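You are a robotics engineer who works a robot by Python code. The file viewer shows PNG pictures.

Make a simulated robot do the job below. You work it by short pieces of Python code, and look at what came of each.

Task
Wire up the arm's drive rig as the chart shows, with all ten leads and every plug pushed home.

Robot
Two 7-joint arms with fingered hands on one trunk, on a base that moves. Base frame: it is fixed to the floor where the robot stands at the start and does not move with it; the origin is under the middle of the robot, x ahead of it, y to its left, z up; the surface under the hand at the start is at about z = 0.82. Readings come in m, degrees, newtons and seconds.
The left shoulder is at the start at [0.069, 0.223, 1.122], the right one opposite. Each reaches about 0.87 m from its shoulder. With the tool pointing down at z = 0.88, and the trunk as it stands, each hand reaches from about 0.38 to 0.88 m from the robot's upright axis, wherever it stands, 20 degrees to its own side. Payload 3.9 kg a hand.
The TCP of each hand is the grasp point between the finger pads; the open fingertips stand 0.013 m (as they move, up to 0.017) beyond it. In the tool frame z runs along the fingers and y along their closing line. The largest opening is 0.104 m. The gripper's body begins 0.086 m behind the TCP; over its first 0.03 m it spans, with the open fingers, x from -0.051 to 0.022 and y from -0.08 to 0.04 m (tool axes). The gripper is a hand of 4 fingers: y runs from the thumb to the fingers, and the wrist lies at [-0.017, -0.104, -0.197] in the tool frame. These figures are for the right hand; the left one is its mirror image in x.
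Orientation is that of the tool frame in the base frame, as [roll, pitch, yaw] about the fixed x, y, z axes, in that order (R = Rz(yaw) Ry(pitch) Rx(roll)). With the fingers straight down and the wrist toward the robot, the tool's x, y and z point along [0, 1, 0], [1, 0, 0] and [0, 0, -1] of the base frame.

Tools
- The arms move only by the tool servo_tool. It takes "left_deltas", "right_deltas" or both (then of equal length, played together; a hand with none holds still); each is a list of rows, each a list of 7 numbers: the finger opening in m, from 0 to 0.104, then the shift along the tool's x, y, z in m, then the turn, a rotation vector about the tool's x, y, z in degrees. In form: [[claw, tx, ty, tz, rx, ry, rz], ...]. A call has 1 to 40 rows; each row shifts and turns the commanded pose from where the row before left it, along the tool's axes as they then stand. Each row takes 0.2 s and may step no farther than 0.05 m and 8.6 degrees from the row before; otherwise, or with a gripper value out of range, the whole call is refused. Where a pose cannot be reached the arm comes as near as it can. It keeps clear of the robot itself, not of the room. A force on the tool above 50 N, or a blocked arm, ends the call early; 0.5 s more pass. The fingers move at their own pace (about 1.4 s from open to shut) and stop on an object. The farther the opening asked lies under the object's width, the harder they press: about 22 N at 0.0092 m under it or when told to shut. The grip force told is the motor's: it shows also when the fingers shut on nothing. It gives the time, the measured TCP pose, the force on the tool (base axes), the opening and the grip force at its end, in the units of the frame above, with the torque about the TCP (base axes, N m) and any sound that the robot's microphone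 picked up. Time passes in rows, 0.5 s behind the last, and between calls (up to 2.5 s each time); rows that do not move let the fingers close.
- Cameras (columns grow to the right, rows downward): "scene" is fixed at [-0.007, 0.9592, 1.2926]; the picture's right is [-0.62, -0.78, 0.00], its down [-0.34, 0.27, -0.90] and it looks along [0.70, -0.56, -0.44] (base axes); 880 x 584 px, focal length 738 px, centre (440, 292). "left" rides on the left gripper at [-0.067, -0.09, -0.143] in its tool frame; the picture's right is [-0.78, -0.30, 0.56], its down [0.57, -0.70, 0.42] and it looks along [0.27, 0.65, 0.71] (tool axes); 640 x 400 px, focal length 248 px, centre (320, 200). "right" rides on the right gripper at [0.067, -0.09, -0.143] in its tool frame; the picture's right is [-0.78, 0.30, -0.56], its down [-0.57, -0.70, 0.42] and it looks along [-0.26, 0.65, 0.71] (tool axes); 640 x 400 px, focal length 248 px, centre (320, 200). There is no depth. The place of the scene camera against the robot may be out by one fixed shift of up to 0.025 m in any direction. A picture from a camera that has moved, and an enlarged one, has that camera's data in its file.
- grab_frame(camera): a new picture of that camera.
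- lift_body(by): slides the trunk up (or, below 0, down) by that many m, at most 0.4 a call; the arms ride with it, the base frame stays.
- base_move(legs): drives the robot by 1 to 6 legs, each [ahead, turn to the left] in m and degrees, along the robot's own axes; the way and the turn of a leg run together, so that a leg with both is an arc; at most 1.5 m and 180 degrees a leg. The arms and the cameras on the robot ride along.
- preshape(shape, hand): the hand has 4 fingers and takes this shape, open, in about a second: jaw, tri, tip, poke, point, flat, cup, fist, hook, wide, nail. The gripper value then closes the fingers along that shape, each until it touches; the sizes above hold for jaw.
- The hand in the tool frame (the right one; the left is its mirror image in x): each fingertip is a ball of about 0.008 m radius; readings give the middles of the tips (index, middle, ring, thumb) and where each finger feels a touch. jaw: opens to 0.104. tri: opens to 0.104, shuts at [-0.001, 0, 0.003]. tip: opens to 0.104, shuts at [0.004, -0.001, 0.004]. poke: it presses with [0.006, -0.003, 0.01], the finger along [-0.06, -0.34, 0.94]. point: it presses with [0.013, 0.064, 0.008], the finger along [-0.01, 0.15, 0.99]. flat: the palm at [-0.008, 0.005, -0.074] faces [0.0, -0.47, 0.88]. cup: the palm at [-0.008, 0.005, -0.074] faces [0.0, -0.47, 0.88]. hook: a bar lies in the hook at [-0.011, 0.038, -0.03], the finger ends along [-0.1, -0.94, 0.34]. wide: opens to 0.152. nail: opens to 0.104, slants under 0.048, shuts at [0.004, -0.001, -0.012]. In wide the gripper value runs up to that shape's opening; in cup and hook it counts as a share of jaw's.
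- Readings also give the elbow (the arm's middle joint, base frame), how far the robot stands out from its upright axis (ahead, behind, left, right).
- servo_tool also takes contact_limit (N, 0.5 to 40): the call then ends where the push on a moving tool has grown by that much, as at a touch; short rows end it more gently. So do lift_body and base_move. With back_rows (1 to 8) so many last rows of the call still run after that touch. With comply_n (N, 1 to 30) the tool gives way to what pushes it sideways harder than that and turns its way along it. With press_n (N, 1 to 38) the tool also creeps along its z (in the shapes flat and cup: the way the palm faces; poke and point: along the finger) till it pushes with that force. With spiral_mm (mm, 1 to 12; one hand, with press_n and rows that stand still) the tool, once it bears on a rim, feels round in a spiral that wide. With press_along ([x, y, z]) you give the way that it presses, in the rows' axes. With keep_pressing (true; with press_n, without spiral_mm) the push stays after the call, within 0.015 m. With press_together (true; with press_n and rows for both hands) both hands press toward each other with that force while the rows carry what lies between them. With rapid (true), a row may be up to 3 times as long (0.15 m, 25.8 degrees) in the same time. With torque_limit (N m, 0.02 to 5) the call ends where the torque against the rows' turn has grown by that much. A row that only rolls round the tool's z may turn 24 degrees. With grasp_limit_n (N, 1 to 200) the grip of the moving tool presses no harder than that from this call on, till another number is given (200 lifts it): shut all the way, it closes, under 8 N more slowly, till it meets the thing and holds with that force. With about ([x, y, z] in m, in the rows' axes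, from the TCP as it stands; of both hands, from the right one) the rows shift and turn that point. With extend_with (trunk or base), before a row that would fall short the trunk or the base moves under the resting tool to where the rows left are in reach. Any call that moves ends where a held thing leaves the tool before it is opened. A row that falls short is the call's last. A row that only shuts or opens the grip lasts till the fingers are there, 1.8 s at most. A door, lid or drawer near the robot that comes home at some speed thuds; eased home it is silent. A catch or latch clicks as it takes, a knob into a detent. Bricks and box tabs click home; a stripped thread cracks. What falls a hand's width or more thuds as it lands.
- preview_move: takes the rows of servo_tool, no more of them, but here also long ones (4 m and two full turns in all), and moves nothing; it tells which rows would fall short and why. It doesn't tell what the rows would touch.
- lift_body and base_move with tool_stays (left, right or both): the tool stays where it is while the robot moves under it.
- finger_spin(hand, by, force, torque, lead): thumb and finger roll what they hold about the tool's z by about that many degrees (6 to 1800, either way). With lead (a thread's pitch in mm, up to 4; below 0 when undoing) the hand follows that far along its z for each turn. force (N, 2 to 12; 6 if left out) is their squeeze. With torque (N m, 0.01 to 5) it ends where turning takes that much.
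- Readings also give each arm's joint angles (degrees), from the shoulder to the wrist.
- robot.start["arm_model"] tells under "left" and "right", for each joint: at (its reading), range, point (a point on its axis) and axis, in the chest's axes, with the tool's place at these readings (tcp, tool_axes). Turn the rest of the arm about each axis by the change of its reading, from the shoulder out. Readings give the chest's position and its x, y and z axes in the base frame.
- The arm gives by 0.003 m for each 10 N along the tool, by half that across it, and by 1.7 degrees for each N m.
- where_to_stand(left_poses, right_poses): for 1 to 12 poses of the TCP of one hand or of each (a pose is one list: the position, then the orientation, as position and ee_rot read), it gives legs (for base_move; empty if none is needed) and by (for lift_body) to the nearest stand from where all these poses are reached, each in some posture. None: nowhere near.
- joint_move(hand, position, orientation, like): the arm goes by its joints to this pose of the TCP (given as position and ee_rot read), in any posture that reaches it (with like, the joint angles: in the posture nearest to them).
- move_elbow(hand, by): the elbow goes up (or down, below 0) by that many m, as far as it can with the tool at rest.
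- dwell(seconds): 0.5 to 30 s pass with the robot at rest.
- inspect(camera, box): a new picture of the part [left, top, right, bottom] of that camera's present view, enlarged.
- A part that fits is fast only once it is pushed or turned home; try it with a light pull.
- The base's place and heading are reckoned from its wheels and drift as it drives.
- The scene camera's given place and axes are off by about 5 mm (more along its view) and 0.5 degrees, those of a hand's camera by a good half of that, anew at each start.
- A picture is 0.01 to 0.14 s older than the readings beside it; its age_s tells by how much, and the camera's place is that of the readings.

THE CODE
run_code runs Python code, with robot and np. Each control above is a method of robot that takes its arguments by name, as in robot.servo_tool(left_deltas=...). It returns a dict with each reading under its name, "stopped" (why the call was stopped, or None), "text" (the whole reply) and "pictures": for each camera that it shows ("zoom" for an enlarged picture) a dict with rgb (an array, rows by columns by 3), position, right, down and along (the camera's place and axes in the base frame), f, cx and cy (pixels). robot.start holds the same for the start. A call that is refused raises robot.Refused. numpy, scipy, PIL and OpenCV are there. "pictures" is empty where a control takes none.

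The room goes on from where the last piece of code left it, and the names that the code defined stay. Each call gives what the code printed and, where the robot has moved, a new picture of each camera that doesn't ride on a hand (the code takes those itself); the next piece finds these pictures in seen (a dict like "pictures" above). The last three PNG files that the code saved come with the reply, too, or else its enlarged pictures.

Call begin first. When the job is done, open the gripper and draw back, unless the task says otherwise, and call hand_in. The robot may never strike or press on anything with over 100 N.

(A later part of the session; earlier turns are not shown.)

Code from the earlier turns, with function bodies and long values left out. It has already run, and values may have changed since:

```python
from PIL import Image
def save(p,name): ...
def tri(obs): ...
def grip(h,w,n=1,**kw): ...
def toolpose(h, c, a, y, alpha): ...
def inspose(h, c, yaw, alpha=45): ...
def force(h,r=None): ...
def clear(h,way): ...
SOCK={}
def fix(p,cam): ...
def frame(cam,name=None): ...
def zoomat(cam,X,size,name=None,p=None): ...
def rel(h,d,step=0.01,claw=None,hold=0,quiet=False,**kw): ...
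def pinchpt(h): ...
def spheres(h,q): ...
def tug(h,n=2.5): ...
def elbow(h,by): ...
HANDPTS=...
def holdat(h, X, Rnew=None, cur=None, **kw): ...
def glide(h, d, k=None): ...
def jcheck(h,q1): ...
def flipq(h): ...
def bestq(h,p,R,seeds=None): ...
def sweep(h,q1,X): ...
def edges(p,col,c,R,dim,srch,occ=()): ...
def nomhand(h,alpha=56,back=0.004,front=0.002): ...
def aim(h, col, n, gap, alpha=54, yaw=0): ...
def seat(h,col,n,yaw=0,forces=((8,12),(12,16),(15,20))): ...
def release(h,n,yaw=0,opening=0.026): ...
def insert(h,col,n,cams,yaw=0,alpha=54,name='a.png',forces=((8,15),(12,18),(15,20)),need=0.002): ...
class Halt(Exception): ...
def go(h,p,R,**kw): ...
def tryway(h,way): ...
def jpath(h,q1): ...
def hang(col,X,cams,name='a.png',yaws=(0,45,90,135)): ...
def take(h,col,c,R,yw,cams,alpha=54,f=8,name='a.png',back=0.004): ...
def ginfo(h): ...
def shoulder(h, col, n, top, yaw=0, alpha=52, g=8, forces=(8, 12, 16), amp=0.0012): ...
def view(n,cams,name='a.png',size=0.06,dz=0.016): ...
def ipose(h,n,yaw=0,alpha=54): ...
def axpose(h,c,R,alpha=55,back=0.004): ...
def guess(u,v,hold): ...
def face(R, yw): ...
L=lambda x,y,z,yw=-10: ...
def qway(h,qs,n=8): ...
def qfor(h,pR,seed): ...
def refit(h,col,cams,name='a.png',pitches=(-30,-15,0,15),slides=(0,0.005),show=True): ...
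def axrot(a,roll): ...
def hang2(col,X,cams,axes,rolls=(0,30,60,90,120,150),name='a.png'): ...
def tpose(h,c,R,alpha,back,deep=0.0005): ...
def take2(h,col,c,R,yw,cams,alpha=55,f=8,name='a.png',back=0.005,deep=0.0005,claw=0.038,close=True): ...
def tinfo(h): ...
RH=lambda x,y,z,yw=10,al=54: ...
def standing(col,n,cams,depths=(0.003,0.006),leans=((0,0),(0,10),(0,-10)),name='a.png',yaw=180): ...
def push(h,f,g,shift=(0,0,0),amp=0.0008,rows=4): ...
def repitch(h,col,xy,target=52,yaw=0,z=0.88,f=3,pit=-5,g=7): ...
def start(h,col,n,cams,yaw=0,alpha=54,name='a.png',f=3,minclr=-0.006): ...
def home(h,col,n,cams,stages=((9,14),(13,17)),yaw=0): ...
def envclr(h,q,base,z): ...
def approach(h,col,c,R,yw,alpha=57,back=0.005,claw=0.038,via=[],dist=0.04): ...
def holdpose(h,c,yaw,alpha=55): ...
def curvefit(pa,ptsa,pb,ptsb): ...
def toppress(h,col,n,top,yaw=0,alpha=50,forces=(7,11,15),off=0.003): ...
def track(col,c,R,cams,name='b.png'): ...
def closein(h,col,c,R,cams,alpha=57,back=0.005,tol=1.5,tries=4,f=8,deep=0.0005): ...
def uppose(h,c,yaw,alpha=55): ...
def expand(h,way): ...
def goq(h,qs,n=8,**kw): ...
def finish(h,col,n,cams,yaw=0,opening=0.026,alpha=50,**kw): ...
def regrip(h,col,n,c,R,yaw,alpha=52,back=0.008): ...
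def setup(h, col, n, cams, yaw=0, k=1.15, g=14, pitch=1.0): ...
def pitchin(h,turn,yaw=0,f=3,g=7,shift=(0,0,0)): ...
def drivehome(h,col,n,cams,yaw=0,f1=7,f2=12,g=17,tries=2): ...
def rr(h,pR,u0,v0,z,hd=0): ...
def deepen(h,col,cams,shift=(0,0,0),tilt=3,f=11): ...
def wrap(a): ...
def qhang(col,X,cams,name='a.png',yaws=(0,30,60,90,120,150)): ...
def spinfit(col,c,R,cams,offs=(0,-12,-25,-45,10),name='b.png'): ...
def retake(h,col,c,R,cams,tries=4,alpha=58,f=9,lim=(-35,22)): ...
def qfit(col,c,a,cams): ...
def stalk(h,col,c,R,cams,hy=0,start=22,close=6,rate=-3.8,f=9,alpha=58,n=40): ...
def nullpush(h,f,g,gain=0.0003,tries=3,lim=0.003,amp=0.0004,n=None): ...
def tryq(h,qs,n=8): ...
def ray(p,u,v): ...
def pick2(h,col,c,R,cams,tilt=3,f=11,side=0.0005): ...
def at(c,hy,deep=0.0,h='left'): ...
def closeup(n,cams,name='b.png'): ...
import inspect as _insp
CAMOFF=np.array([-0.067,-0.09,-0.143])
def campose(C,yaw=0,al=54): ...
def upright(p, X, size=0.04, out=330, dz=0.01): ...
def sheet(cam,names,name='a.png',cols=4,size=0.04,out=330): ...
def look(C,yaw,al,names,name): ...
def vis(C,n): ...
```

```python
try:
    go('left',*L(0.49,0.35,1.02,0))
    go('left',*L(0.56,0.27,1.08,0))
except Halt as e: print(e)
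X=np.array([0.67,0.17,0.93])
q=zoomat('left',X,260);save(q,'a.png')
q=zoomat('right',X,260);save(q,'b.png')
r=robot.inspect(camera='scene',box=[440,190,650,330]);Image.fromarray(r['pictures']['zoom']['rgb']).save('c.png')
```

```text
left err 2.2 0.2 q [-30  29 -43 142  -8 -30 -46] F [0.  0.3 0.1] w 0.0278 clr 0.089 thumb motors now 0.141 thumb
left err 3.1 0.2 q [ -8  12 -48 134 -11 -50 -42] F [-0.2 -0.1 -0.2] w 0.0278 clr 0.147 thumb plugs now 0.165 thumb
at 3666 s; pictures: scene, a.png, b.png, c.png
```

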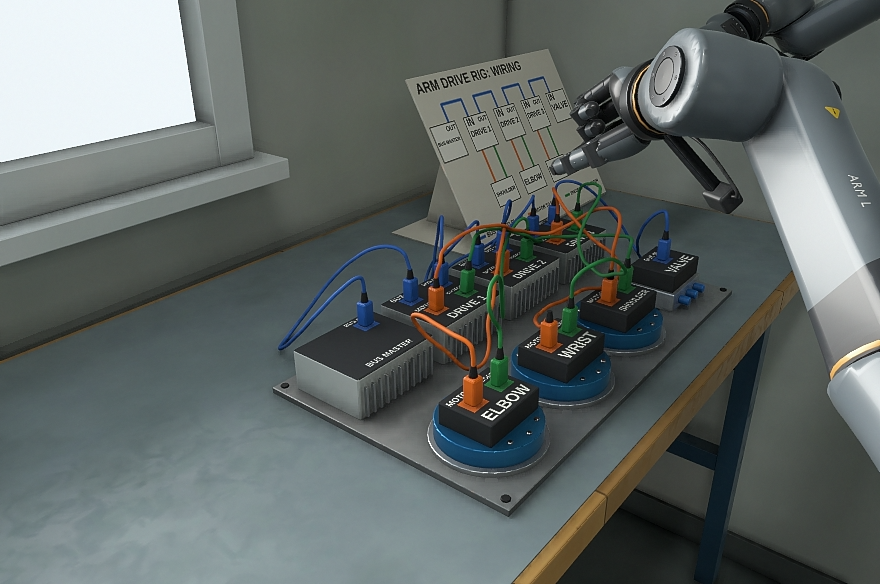

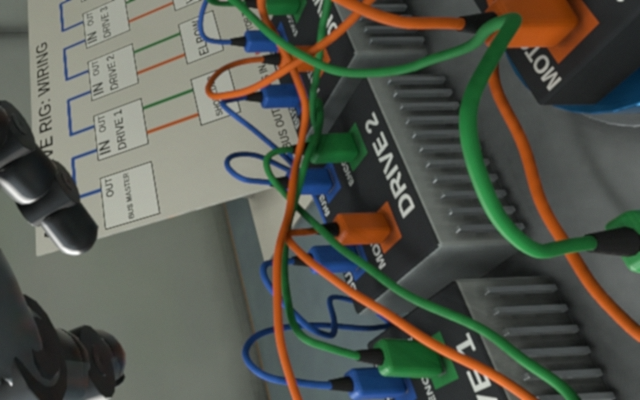

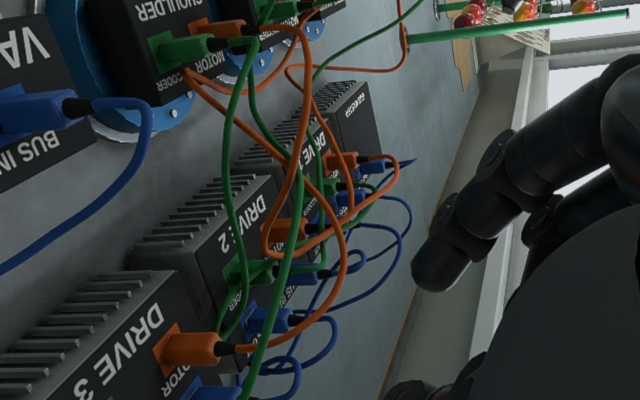

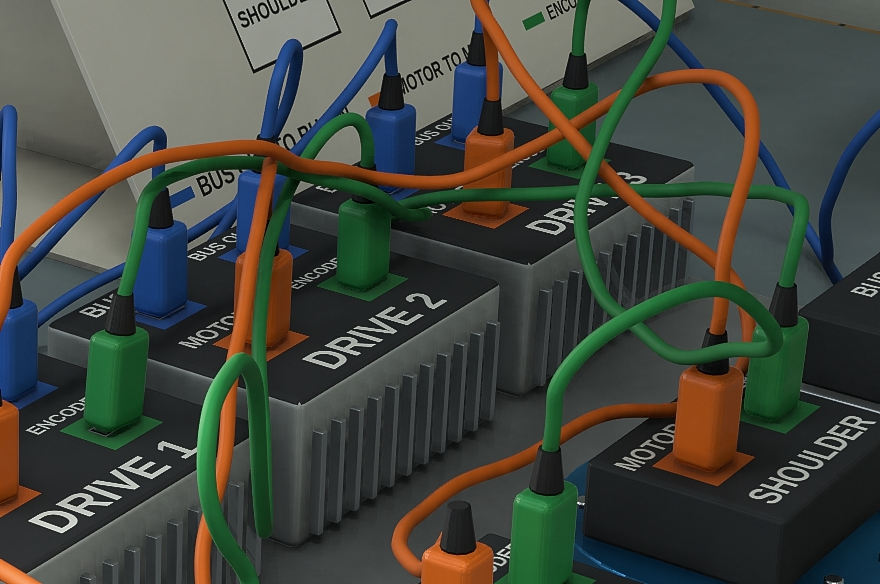

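```python
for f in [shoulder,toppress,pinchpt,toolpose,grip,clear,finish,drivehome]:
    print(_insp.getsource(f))
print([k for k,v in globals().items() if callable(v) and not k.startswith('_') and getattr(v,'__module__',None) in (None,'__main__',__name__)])
PL=frame('left');PR=frame('right')
```

```text
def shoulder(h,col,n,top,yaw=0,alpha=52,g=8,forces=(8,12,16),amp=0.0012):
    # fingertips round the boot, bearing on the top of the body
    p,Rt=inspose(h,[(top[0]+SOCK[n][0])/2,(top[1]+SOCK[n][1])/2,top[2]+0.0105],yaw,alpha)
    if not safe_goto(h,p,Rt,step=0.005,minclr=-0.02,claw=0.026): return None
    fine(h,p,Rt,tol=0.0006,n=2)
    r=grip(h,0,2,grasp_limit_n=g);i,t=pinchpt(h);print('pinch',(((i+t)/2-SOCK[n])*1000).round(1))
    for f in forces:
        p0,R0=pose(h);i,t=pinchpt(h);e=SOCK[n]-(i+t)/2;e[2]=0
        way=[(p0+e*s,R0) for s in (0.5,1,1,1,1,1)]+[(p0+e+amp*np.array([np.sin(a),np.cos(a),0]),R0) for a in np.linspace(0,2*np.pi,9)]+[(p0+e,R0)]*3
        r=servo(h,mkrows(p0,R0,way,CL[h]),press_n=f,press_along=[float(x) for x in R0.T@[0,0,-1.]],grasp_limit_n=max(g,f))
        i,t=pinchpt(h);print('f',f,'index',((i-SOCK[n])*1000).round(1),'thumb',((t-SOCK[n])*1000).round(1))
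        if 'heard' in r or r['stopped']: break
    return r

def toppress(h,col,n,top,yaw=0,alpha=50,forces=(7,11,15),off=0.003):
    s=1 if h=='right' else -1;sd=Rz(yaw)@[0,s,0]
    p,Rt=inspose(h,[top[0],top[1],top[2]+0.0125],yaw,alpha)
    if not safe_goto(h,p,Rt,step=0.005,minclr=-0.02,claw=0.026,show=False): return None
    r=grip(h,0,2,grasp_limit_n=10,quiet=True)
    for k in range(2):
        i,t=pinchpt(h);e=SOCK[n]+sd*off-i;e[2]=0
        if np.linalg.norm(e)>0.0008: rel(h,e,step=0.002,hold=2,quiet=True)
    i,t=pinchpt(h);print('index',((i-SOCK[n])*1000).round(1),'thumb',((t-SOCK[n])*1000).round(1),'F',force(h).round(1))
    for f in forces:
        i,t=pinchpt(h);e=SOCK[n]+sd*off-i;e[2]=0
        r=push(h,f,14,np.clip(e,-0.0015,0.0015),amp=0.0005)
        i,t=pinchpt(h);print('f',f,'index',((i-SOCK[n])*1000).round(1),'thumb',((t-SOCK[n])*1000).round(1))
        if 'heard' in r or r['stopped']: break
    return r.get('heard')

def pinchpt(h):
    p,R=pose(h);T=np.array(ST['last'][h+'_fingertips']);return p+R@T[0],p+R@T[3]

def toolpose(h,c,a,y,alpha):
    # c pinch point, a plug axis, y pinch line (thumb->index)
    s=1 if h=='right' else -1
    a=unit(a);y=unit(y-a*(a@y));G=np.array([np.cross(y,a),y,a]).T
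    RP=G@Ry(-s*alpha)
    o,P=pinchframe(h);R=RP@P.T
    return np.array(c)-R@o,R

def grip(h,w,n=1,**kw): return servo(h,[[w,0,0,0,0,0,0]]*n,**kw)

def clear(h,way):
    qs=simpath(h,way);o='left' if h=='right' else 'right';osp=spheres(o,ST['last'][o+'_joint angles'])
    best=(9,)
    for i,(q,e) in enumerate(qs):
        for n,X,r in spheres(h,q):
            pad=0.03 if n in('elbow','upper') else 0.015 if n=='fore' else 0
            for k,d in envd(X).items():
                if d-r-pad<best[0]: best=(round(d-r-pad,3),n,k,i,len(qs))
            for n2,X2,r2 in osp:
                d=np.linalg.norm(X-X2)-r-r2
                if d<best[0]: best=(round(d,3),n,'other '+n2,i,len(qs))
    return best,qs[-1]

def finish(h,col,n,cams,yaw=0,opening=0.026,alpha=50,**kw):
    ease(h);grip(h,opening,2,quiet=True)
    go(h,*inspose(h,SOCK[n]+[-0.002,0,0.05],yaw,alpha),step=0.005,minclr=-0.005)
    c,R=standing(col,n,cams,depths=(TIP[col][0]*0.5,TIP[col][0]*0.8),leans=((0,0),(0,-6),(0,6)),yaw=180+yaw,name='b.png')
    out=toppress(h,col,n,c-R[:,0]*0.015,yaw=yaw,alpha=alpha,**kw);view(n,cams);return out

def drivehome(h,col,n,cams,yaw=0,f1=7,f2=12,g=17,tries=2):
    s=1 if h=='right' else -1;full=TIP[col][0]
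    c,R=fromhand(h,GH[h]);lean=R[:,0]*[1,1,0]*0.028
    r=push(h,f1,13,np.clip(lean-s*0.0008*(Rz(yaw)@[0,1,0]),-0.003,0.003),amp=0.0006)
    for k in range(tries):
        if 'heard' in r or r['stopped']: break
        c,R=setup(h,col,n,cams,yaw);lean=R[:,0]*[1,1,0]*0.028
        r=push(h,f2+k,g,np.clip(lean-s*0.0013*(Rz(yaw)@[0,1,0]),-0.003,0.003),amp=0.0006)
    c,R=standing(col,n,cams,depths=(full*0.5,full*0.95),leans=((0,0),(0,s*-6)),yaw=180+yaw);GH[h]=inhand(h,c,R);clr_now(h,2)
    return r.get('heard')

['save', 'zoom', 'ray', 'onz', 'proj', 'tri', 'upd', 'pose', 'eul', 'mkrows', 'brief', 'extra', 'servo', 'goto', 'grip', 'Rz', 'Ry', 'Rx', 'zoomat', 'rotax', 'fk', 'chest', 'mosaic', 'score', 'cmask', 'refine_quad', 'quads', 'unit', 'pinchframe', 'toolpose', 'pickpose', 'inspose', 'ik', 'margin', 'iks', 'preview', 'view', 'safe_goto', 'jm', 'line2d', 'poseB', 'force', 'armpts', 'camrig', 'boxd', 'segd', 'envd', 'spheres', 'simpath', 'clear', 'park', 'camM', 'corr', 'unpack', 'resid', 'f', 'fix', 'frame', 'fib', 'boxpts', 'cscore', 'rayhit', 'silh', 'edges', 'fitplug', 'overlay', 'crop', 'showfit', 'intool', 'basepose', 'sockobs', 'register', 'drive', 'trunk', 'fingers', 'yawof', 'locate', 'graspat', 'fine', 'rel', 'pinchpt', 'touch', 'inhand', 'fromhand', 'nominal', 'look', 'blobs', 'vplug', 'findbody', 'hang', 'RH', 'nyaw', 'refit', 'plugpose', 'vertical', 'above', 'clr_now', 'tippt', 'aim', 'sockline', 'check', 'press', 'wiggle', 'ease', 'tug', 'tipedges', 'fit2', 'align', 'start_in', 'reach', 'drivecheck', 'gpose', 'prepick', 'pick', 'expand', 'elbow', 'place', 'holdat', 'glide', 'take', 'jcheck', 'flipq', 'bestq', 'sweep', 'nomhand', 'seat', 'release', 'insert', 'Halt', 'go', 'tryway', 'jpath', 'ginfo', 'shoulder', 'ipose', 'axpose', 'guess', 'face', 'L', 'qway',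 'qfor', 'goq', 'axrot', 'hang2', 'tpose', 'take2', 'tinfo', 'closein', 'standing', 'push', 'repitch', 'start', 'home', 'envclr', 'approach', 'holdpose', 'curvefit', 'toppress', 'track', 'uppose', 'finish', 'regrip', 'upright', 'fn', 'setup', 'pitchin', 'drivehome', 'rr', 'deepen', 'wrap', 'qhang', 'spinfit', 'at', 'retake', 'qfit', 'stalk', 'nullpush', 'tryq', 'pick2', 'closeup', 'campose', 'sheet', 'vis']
at 3666 s; pictures: none, as the robot has not moved
```

```python
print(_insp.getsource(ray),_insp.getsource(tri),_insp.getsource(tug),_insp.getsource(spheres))
qL=zoomat('left',np.array([0.67,0.17,0.93]),260)
qS=fix(robot.inspect(camera='scene',box=[440,190,650,330])['pictures']['zoom'],'scene')
def rayd(p,u,v):
    d=p['along']+p['right']*(u-p['cx'])/p['f']+p['down']*(v-p['cy'])/p['f'];return d/np.linalg.norm(d)
def match(pa,A,pb,B):
    B=np.array(B,float);s=np.linspace(0,len(B)-1,300);Bs=np.c_[np.interp(s,range(len(B)),B[:,0]),np.interp(s,range(len(B)),B[:,1])];out=[]
    for a in A:
        da=rayd(pa,*a);best=None
        for b in Bs:
            db=rayd(pb,*b);M=np.c_[da,-db];t=np.linalg.lstsq(M,pb['position']-pa['position'],rcond=None)[0]
            P=pa['position']+da*t[0];e=np.linalg.norm(P-pb['position']-db*t[1])
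            if best is None or e<best[0]: best=(e,P)
        out.append(best[1]);print(best[1].round(3),round(best[0]*1000,1))
    return np.array(out)
print('D2_mot orange');C1=match(qL,[(295,245),(340,280),(400,322),(460,360),(520,395)],qS,[(272,165),(255,220),(243,290),(232,400),(215,490),(200,583)])
print('D2_enc green');C2=match(qL,[(280,195),(330,240),(400,285),(480,332),(560,385)],qS,[(345,120),(310,145),(283,200),(265,280),(259,360),(262,450),(263,535)])
print('D1_mot orange');C3=match(qL,[(294,395),(280,340),(278,290),(288,235),(297,180)],qS,[(5,265),(40,212),(100,175),(180,152),(265,150),(320,170),(400,182)])
```

```text
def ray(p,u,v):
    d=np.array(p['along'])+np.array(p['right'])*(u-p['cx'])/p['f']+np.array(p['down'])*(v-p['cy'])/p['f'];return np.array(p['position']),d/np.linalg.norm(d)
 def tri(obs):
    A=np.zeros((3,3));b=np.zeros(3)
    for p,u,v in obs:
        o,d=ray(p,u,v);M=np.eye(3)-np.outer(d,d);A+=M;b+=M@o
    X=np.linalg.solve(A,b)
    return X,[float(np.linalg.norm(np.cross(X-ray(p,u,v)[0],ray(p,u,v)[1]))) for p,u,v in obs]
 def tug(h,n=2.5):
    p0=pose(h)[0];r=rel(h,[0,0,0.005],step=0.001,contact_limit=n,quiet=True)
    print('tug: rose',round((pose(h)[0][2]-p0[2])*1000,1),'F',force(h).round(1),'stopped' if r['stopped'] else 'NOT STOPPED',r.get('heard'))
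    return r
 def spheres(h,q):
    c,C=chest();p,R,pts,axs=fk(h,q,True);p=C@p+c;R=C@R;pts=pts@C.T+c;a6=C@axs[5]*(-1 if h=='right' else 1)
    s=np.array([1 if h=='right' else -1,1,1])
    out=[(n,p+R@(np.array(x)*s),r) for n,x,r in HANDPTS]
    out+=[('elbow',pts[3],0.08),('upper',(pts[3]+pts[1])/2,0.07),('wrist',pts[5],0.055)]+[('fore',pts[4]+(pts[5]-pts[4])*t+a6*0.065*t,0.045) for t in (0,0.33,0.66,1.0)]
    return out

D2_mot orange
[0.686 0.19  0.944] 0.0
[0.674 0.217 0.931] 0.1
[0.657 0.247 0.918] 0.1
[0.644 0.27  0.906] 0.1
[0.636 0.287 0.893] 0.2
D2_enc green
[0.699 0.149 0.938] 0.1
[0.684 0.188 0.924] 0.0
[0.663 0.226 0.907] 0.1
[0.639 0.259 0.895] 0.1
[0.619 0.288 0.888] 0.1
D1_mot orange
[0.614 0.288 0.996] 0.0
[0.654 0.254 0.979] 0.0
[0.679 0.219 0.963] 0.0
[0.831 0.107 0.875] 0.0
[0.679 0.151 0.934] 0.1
at 3666 s; pictures: 5221_zoom.png, 5222_zoom.png
```

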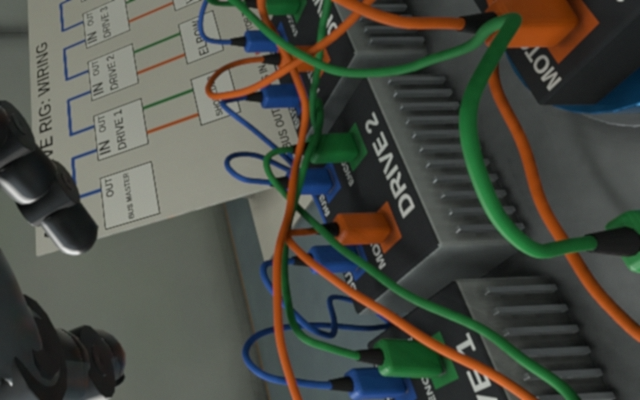

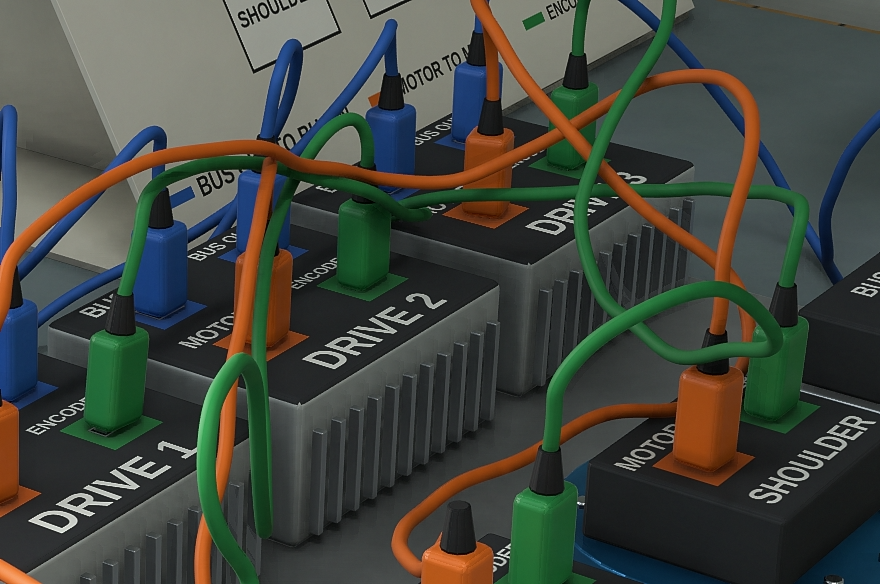

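```python
h='left';n='D1_enc'
print([(a,np.round(b,3),c) for a,b,c in HANDPTS])
for al in (35,40,45):
    p,R=inspose(h,SOCK[n]+[0,0,0.023],5,al);print(al,'cam',(p+R@CAMOFF).round(3),'z',R[:,2].round(2))
pT,RT=inspose(h,SOCK[n]+[0,-0.001,0.023],5,38)
try:
    go(h,pT+[-0.05,0,0.10],RT,claw=0.032)
    go(h,pT+[-0.04,0,0.045],RT,claw=0.032,step=0.008,contact_limit=3)
except Halt as e: print(e)
view(n,['left','scene','right'],size=0.14,dz=0.04)
save(frame('left'),'b.png')
```

```text
[('palm', array([-0.012,  0.   , -0.1  ]), 0.042), ('flange', array([-0.017, -0.06 , -0.14 ]), 0.04), ('cam', array([ 0.069, -0.096, -0.15 ]), 0.014), ('cam', array([ 0.073, -0.106, -0.16 ]), 0.016), ('mcp', array([ 0.012,  0.035, -0.09 ]), 0.015), ('rmcp', array([-0.036,  0.03 , -0.08 ]), 0.014), ('thumb', array([ 0.   , -0.035, -0.05 ]), 0.014)]
35 cam [0.538 0.307 0.973] z [ 0.57  0.05 -0.82]
40 cam [0.532 0.306 0.959] z [ 0.64  0.05 -0.77]
45 cam [0.528 0.306 0.945] z [ 0.7   0.06 -0.71]
left err 2.5 0.3 q [ 14  12 -43 111   3 -54 -26] F [ 0.2 -0.5  0. ] w 0.032 clr 0.116 thumb plugs now 0.117 thumb
left err 3.7 0.6 q [ 12  12 -44 102   2 -44 -26] F [-0.2  0.2 -0.1] w 0.032 clr 0.078 thumb plugs now 0.076 thumb
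at 3672 s; pictures: scene, a.png, b.png
```

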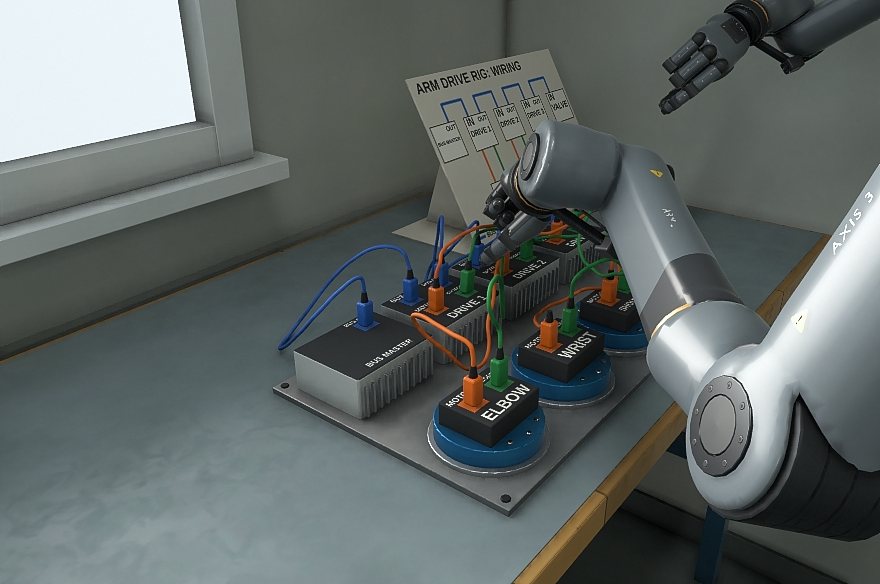

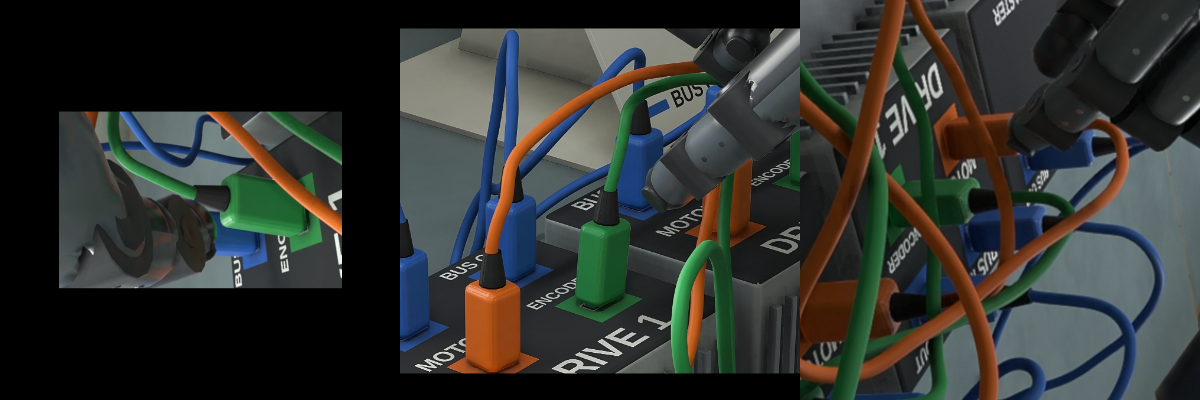

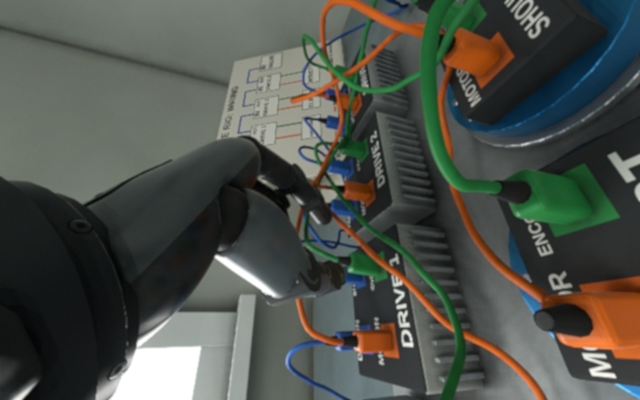

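```python
try:
    go(h,pT+[-0.010,0,0.025],RT,claw=0.028,step=0.005,contact_limit=3,minclr=-0.01)
    go(h,pT+[0,0,0.0],RT,claw=0.028,step=0.004,contact_limit=3,minclr=-0.01)
except Halt as e: print(e)
i,t=pinchpt(h);print('index',((i-SOCK[n])*1000).round(1),'thumb',((t-SOCK[n])*1000).round(1),force(h))
view(n,['left','scene','right'],size=0.09,dz=0.025)
save(frame('left'),'b.png')
```

```text
left err 3.2 0.4 q [ 17  13 -44  95   4 -40 -24] F [-0.2 -0.2  0.1] w 0.0269 clr 0.052 thumb plugs now 0.053 thumb
left err 1.6 0.2 q [ 18  12 -44  88   4 -35 -24] F [-0.8  0.4  1.9] w 0.0307 clr 0.031 thumb plugs now 0.028 cam
index [  5.1 -24.9  23.6] thumb [-3.  19.2 21.6] [-0.7506  0.4117  1.91  ]
at 3678 s; pictures: scene, a.png, b.png
```

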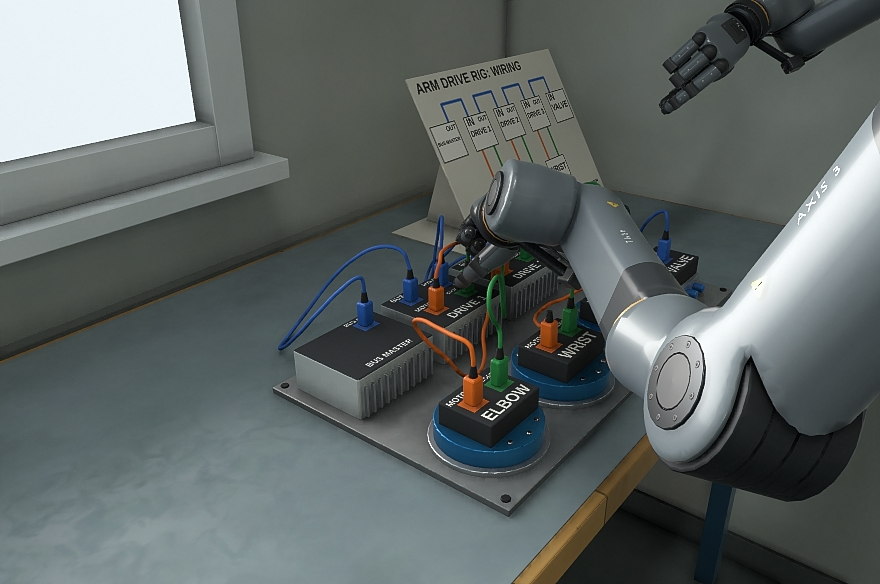

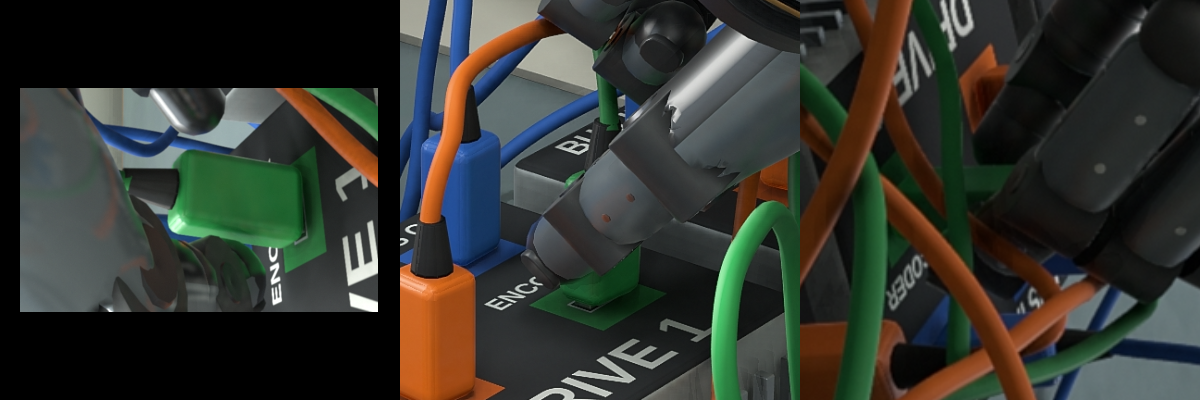

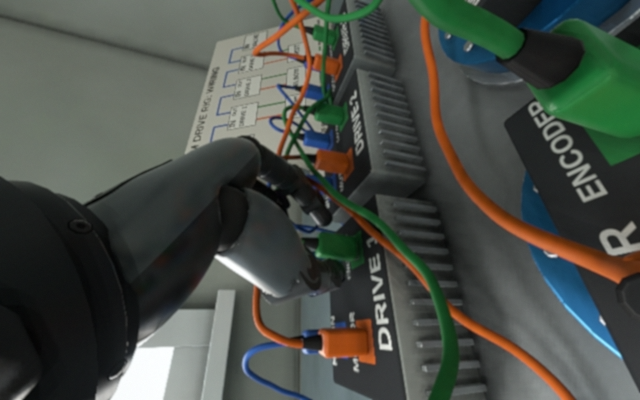

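```python
pT,RT=inspose(h,SOCK[n]+[-0.001,0.0,0.0215],0,38)
try: go(h,pT,RT,claw=0.028,step=0.003,contact_limit=3,minclr=-0.01)
except Halt as e: print(e)
F0=force(h).copy()
i,t=pinchpt(h);print('index',((i-SOCK[n])*1000).round(1),'thumb',((t-SOCK[n])*1000).round(1),force(h))
r=grip(h,0,2,grasp_limit_n=7)
i,t=pinchpt(h);print('index',((i-SOCK[n])*1000).round(1),'thumb',((t-SOCK[n])*1000).round(1),force(h))
view(n,['left','scene'],size=0.06,dz=0.016)
closeup(n,['left','scene'])
```

```text
left err 1.1 0.4 q [ 20  17 -47  90  13 -33 -28] F [-0.7 -0.4  1.8] w 0.0275 clr 0.027 thumb plugs now 0.026 thumb
index [  2.3 -22.2  22. ] thumb [-2.4 21.7 20.9] [-0.6734 -0.4451  1.79  ]
left p [0.6978 0.2526 0.9072] F [-0.7 -0.6  1.7] w 0.0146 g 7.0 i--t stop  {}
index [ -0.3 -14.1  22.6] thumb [-1.6 14.5 21.9] [-0.6989 -0.5832  1.67  ]
at 3681 s; pictures: scene, a.png, b.png
```

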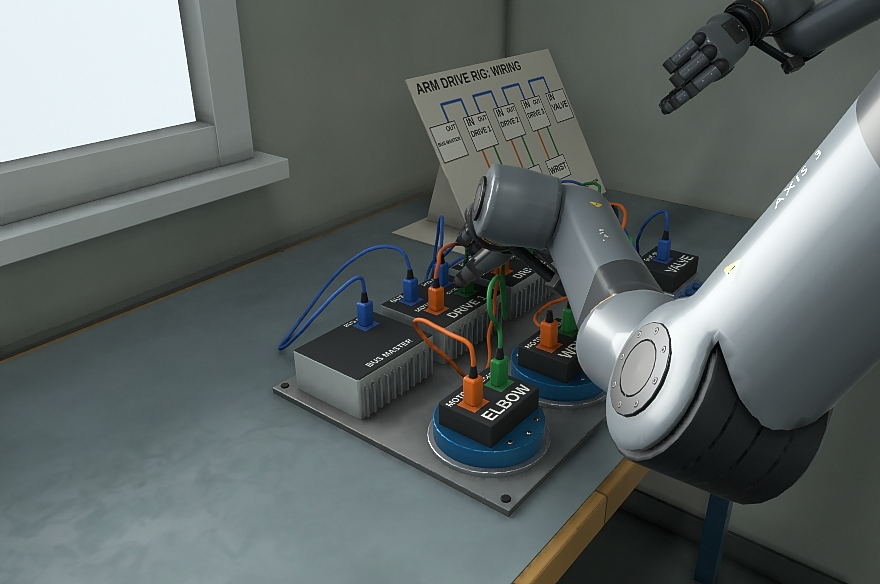

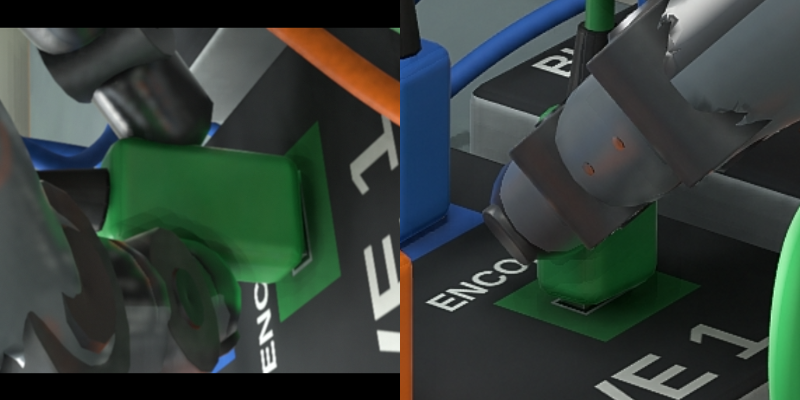

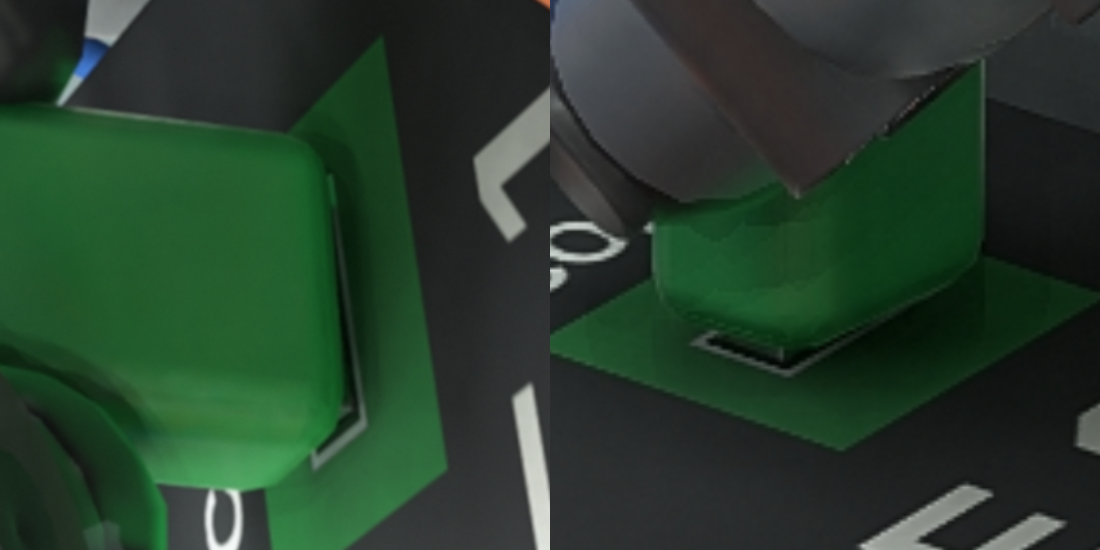

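```python
r=push(h,10,13,(0,0.0028,0),amp=0.0004)
print(r.get('heard'))
i,t=pinchpt(h);print('index',((i-SOCK[n])*1000).round(1),'thumb',((t-SOCK[n])*1000).round(1),force(h))
view(n,['left','scene'],size=0.06,dz=0.016)
closeup(n,['left','scene'])
```

```text
left p [0.6965 0.255  0.9035] F [-1.7 -1.5  9.9] w 0.0132 g 13.2 i--t stop  {}
moved mm [-1.3  2.4 -3.7]
None
index [ -1.6 -11.7  18.9] thumb [-1.7 15.8 20.1] [-1.7015 -1.5008  9.88  ]
at 3685 s; pictures: scene, a.png, b.png
```

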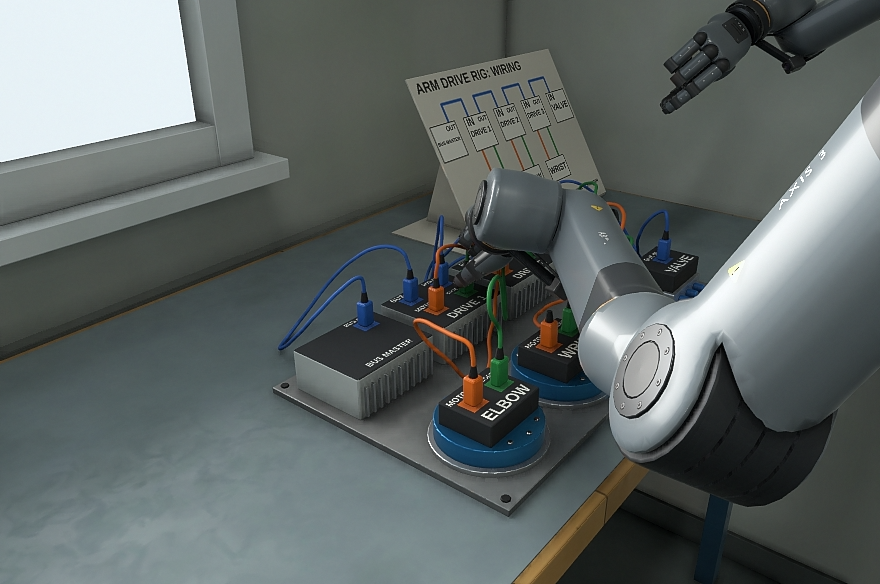

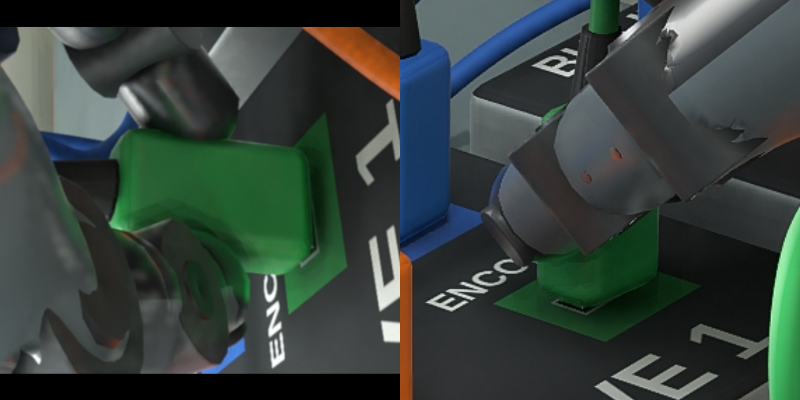

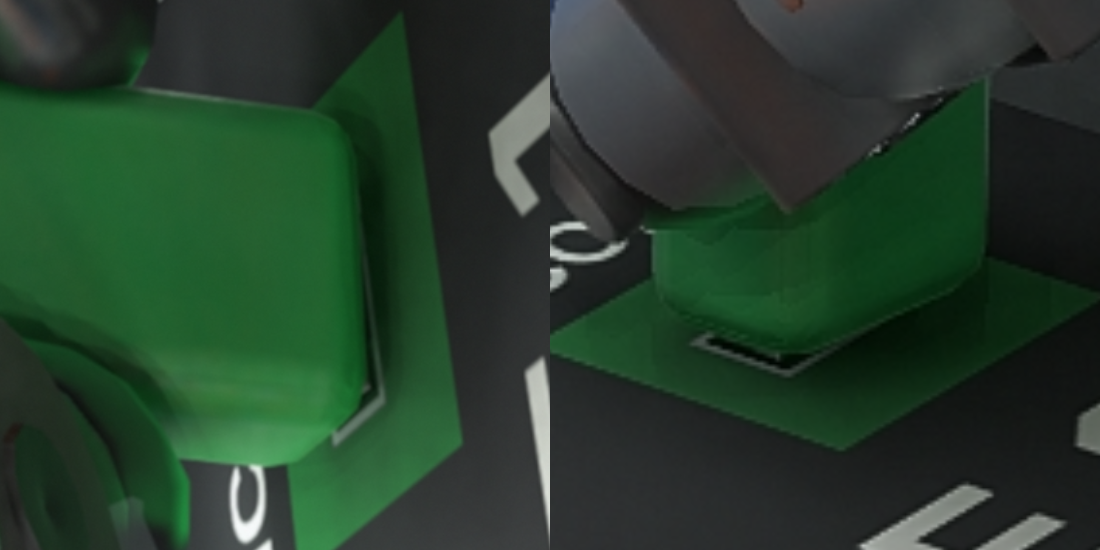

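```python
r=push(h,11,15,(0.001,0.003,0),amp=0.0004)
print(r.get('heard'))
i,t=pinchpt(h);print('index',((i-SOCK[n])*1000).round(1),'thumb',((t-SOCK[n])*1000).round(1),force(h))
view(n,['left','scene'],size=0.06,dz=0.016)
closeup(n,['left','scene'])
```

```text
left p [0.6966 0.255  0.9034] F [-2.8 -4.6 10.9] w 0.0135 g 15.0 i--t stop  {}
moved mm [ 0.1 -0.  -0.1]
None
index [ -1.5 -11.7  18.9] thumb [-0.7 16.8 20.2] [-2.7694 -4.5813 10.88  ]
at 3688 s; pictures: scene, a.png, b.png
```

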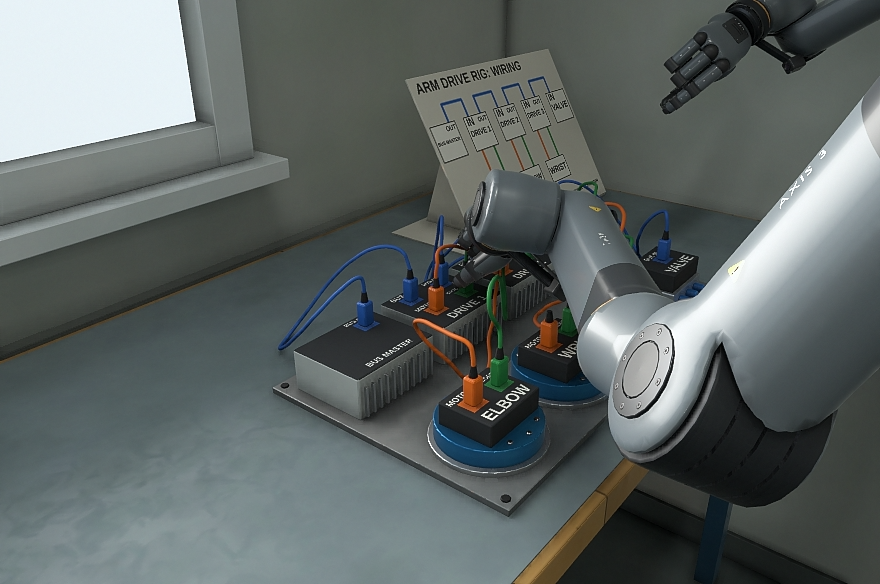

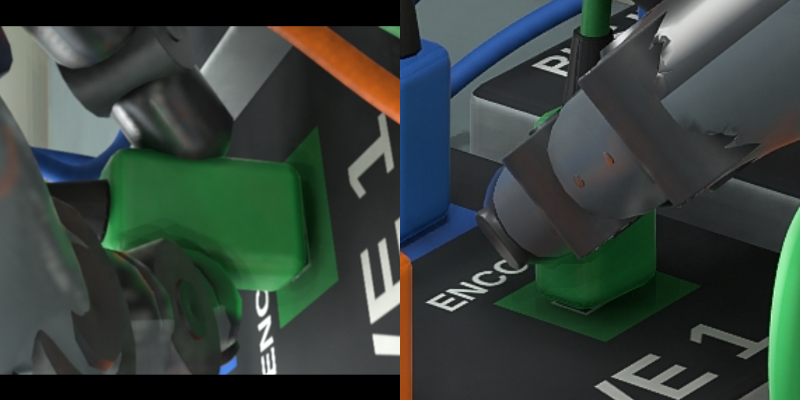

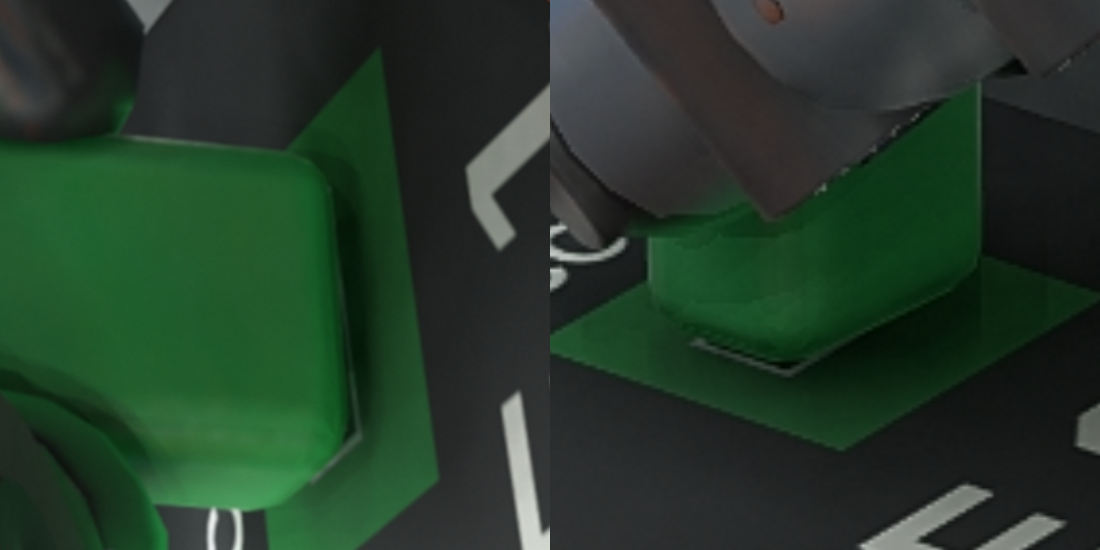

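```python
r=push(h,12,15,(-0.001,0.002,0),amp=0.0007)
print(r.get('heard'))
i,t=pinchpt(h);print('index',((i-SOCK[n])*1000).round(1),'thumb',((t-SOCK[n])*1000).round(1),force(h))
view(n,['left','scene'],size=0.06,dz=0.016)
closeup(n,['left','scene'])
```

```text
left p [0.6966 0.2563 0.9029] F [-2.1 -5.7 12.1] w 0.0136 g 15.1 i--t stop  {}
moved mm [ 0.   1.2 -0.5]
None
index [ -1.5 -10.5  18.4] thumb [-0.5 16.2 20.8] [-2.1222 -5.71   12.08  ]
at 3692 s; pictures: scene, a.png, b.png
```

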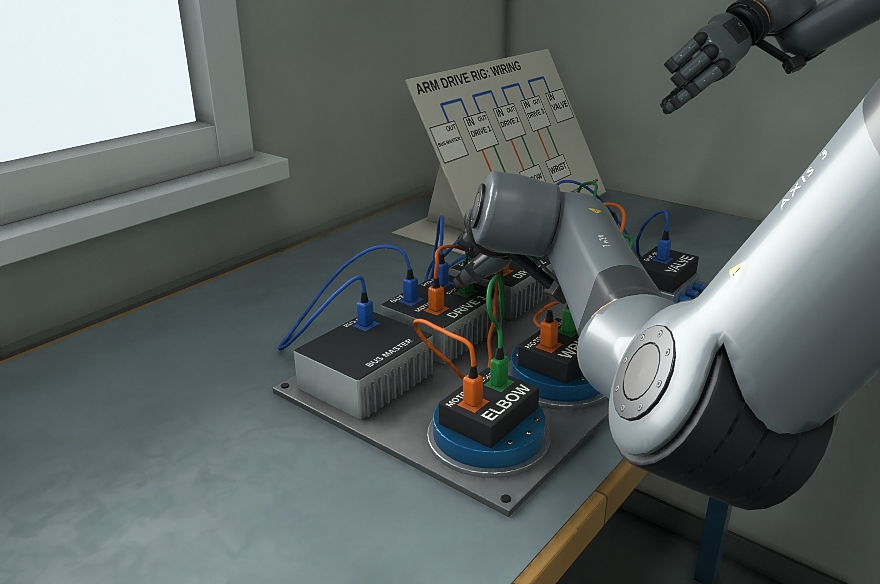

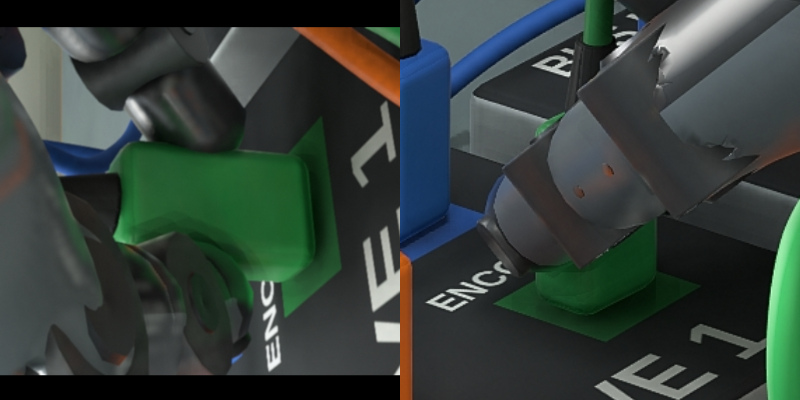

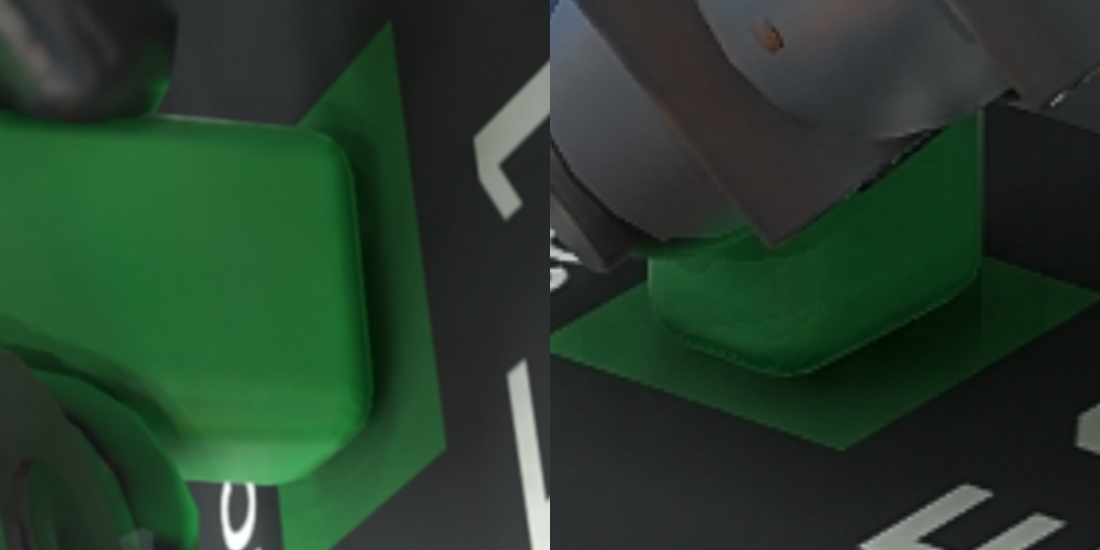

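```python
rel(h,[-0.0005,-0.002,0.0012],step=0.001,hold=2)
grip(h,0.028,2)
closeup(n,['left','scene'],name='c.png')
try:
    go(h,pT+[-0.010,0,0.025],RT,claw=0.028,step=0.004,contact_limit=3,minclr=-0.01)
    go(h,pT+[-0.04,0,0.045],RT,claw=0.028,step=0.006,contact_limit=3,minclr=-0.01)
except Halt as e: print(e)
view(n,['left','scene','right'],size=0.14,dz=0.04)
closeup(n,['left','scene'])
```

```text
left p [0.6964 0.256  0.903 ] F [-1.3 -3.2 10. ] w 0.0136 g 14.4 i--t stop  {}
left p [0.6957 0.2567 0.9037] F [-0.8  0.4  1. ] w 0.0296 g 0.0  stop  {}
left err 11.0 0.9 q [ 20  18 -47  94  13 -37 -27] F [ 0.1 -0.1 -0.2] w 0.0296 clr 0.048 thumb plugs now 0.04 thumb
left err 1.5 0.6 q [ 16  20 -47 104   9 -42 -25] F [-0.  -0.3  0.4] w 0.0297 clr 0.061 thumb plugs now 0.076 thumb
at 3701 s; pictures: scene, c.png, a.png, b.png
```

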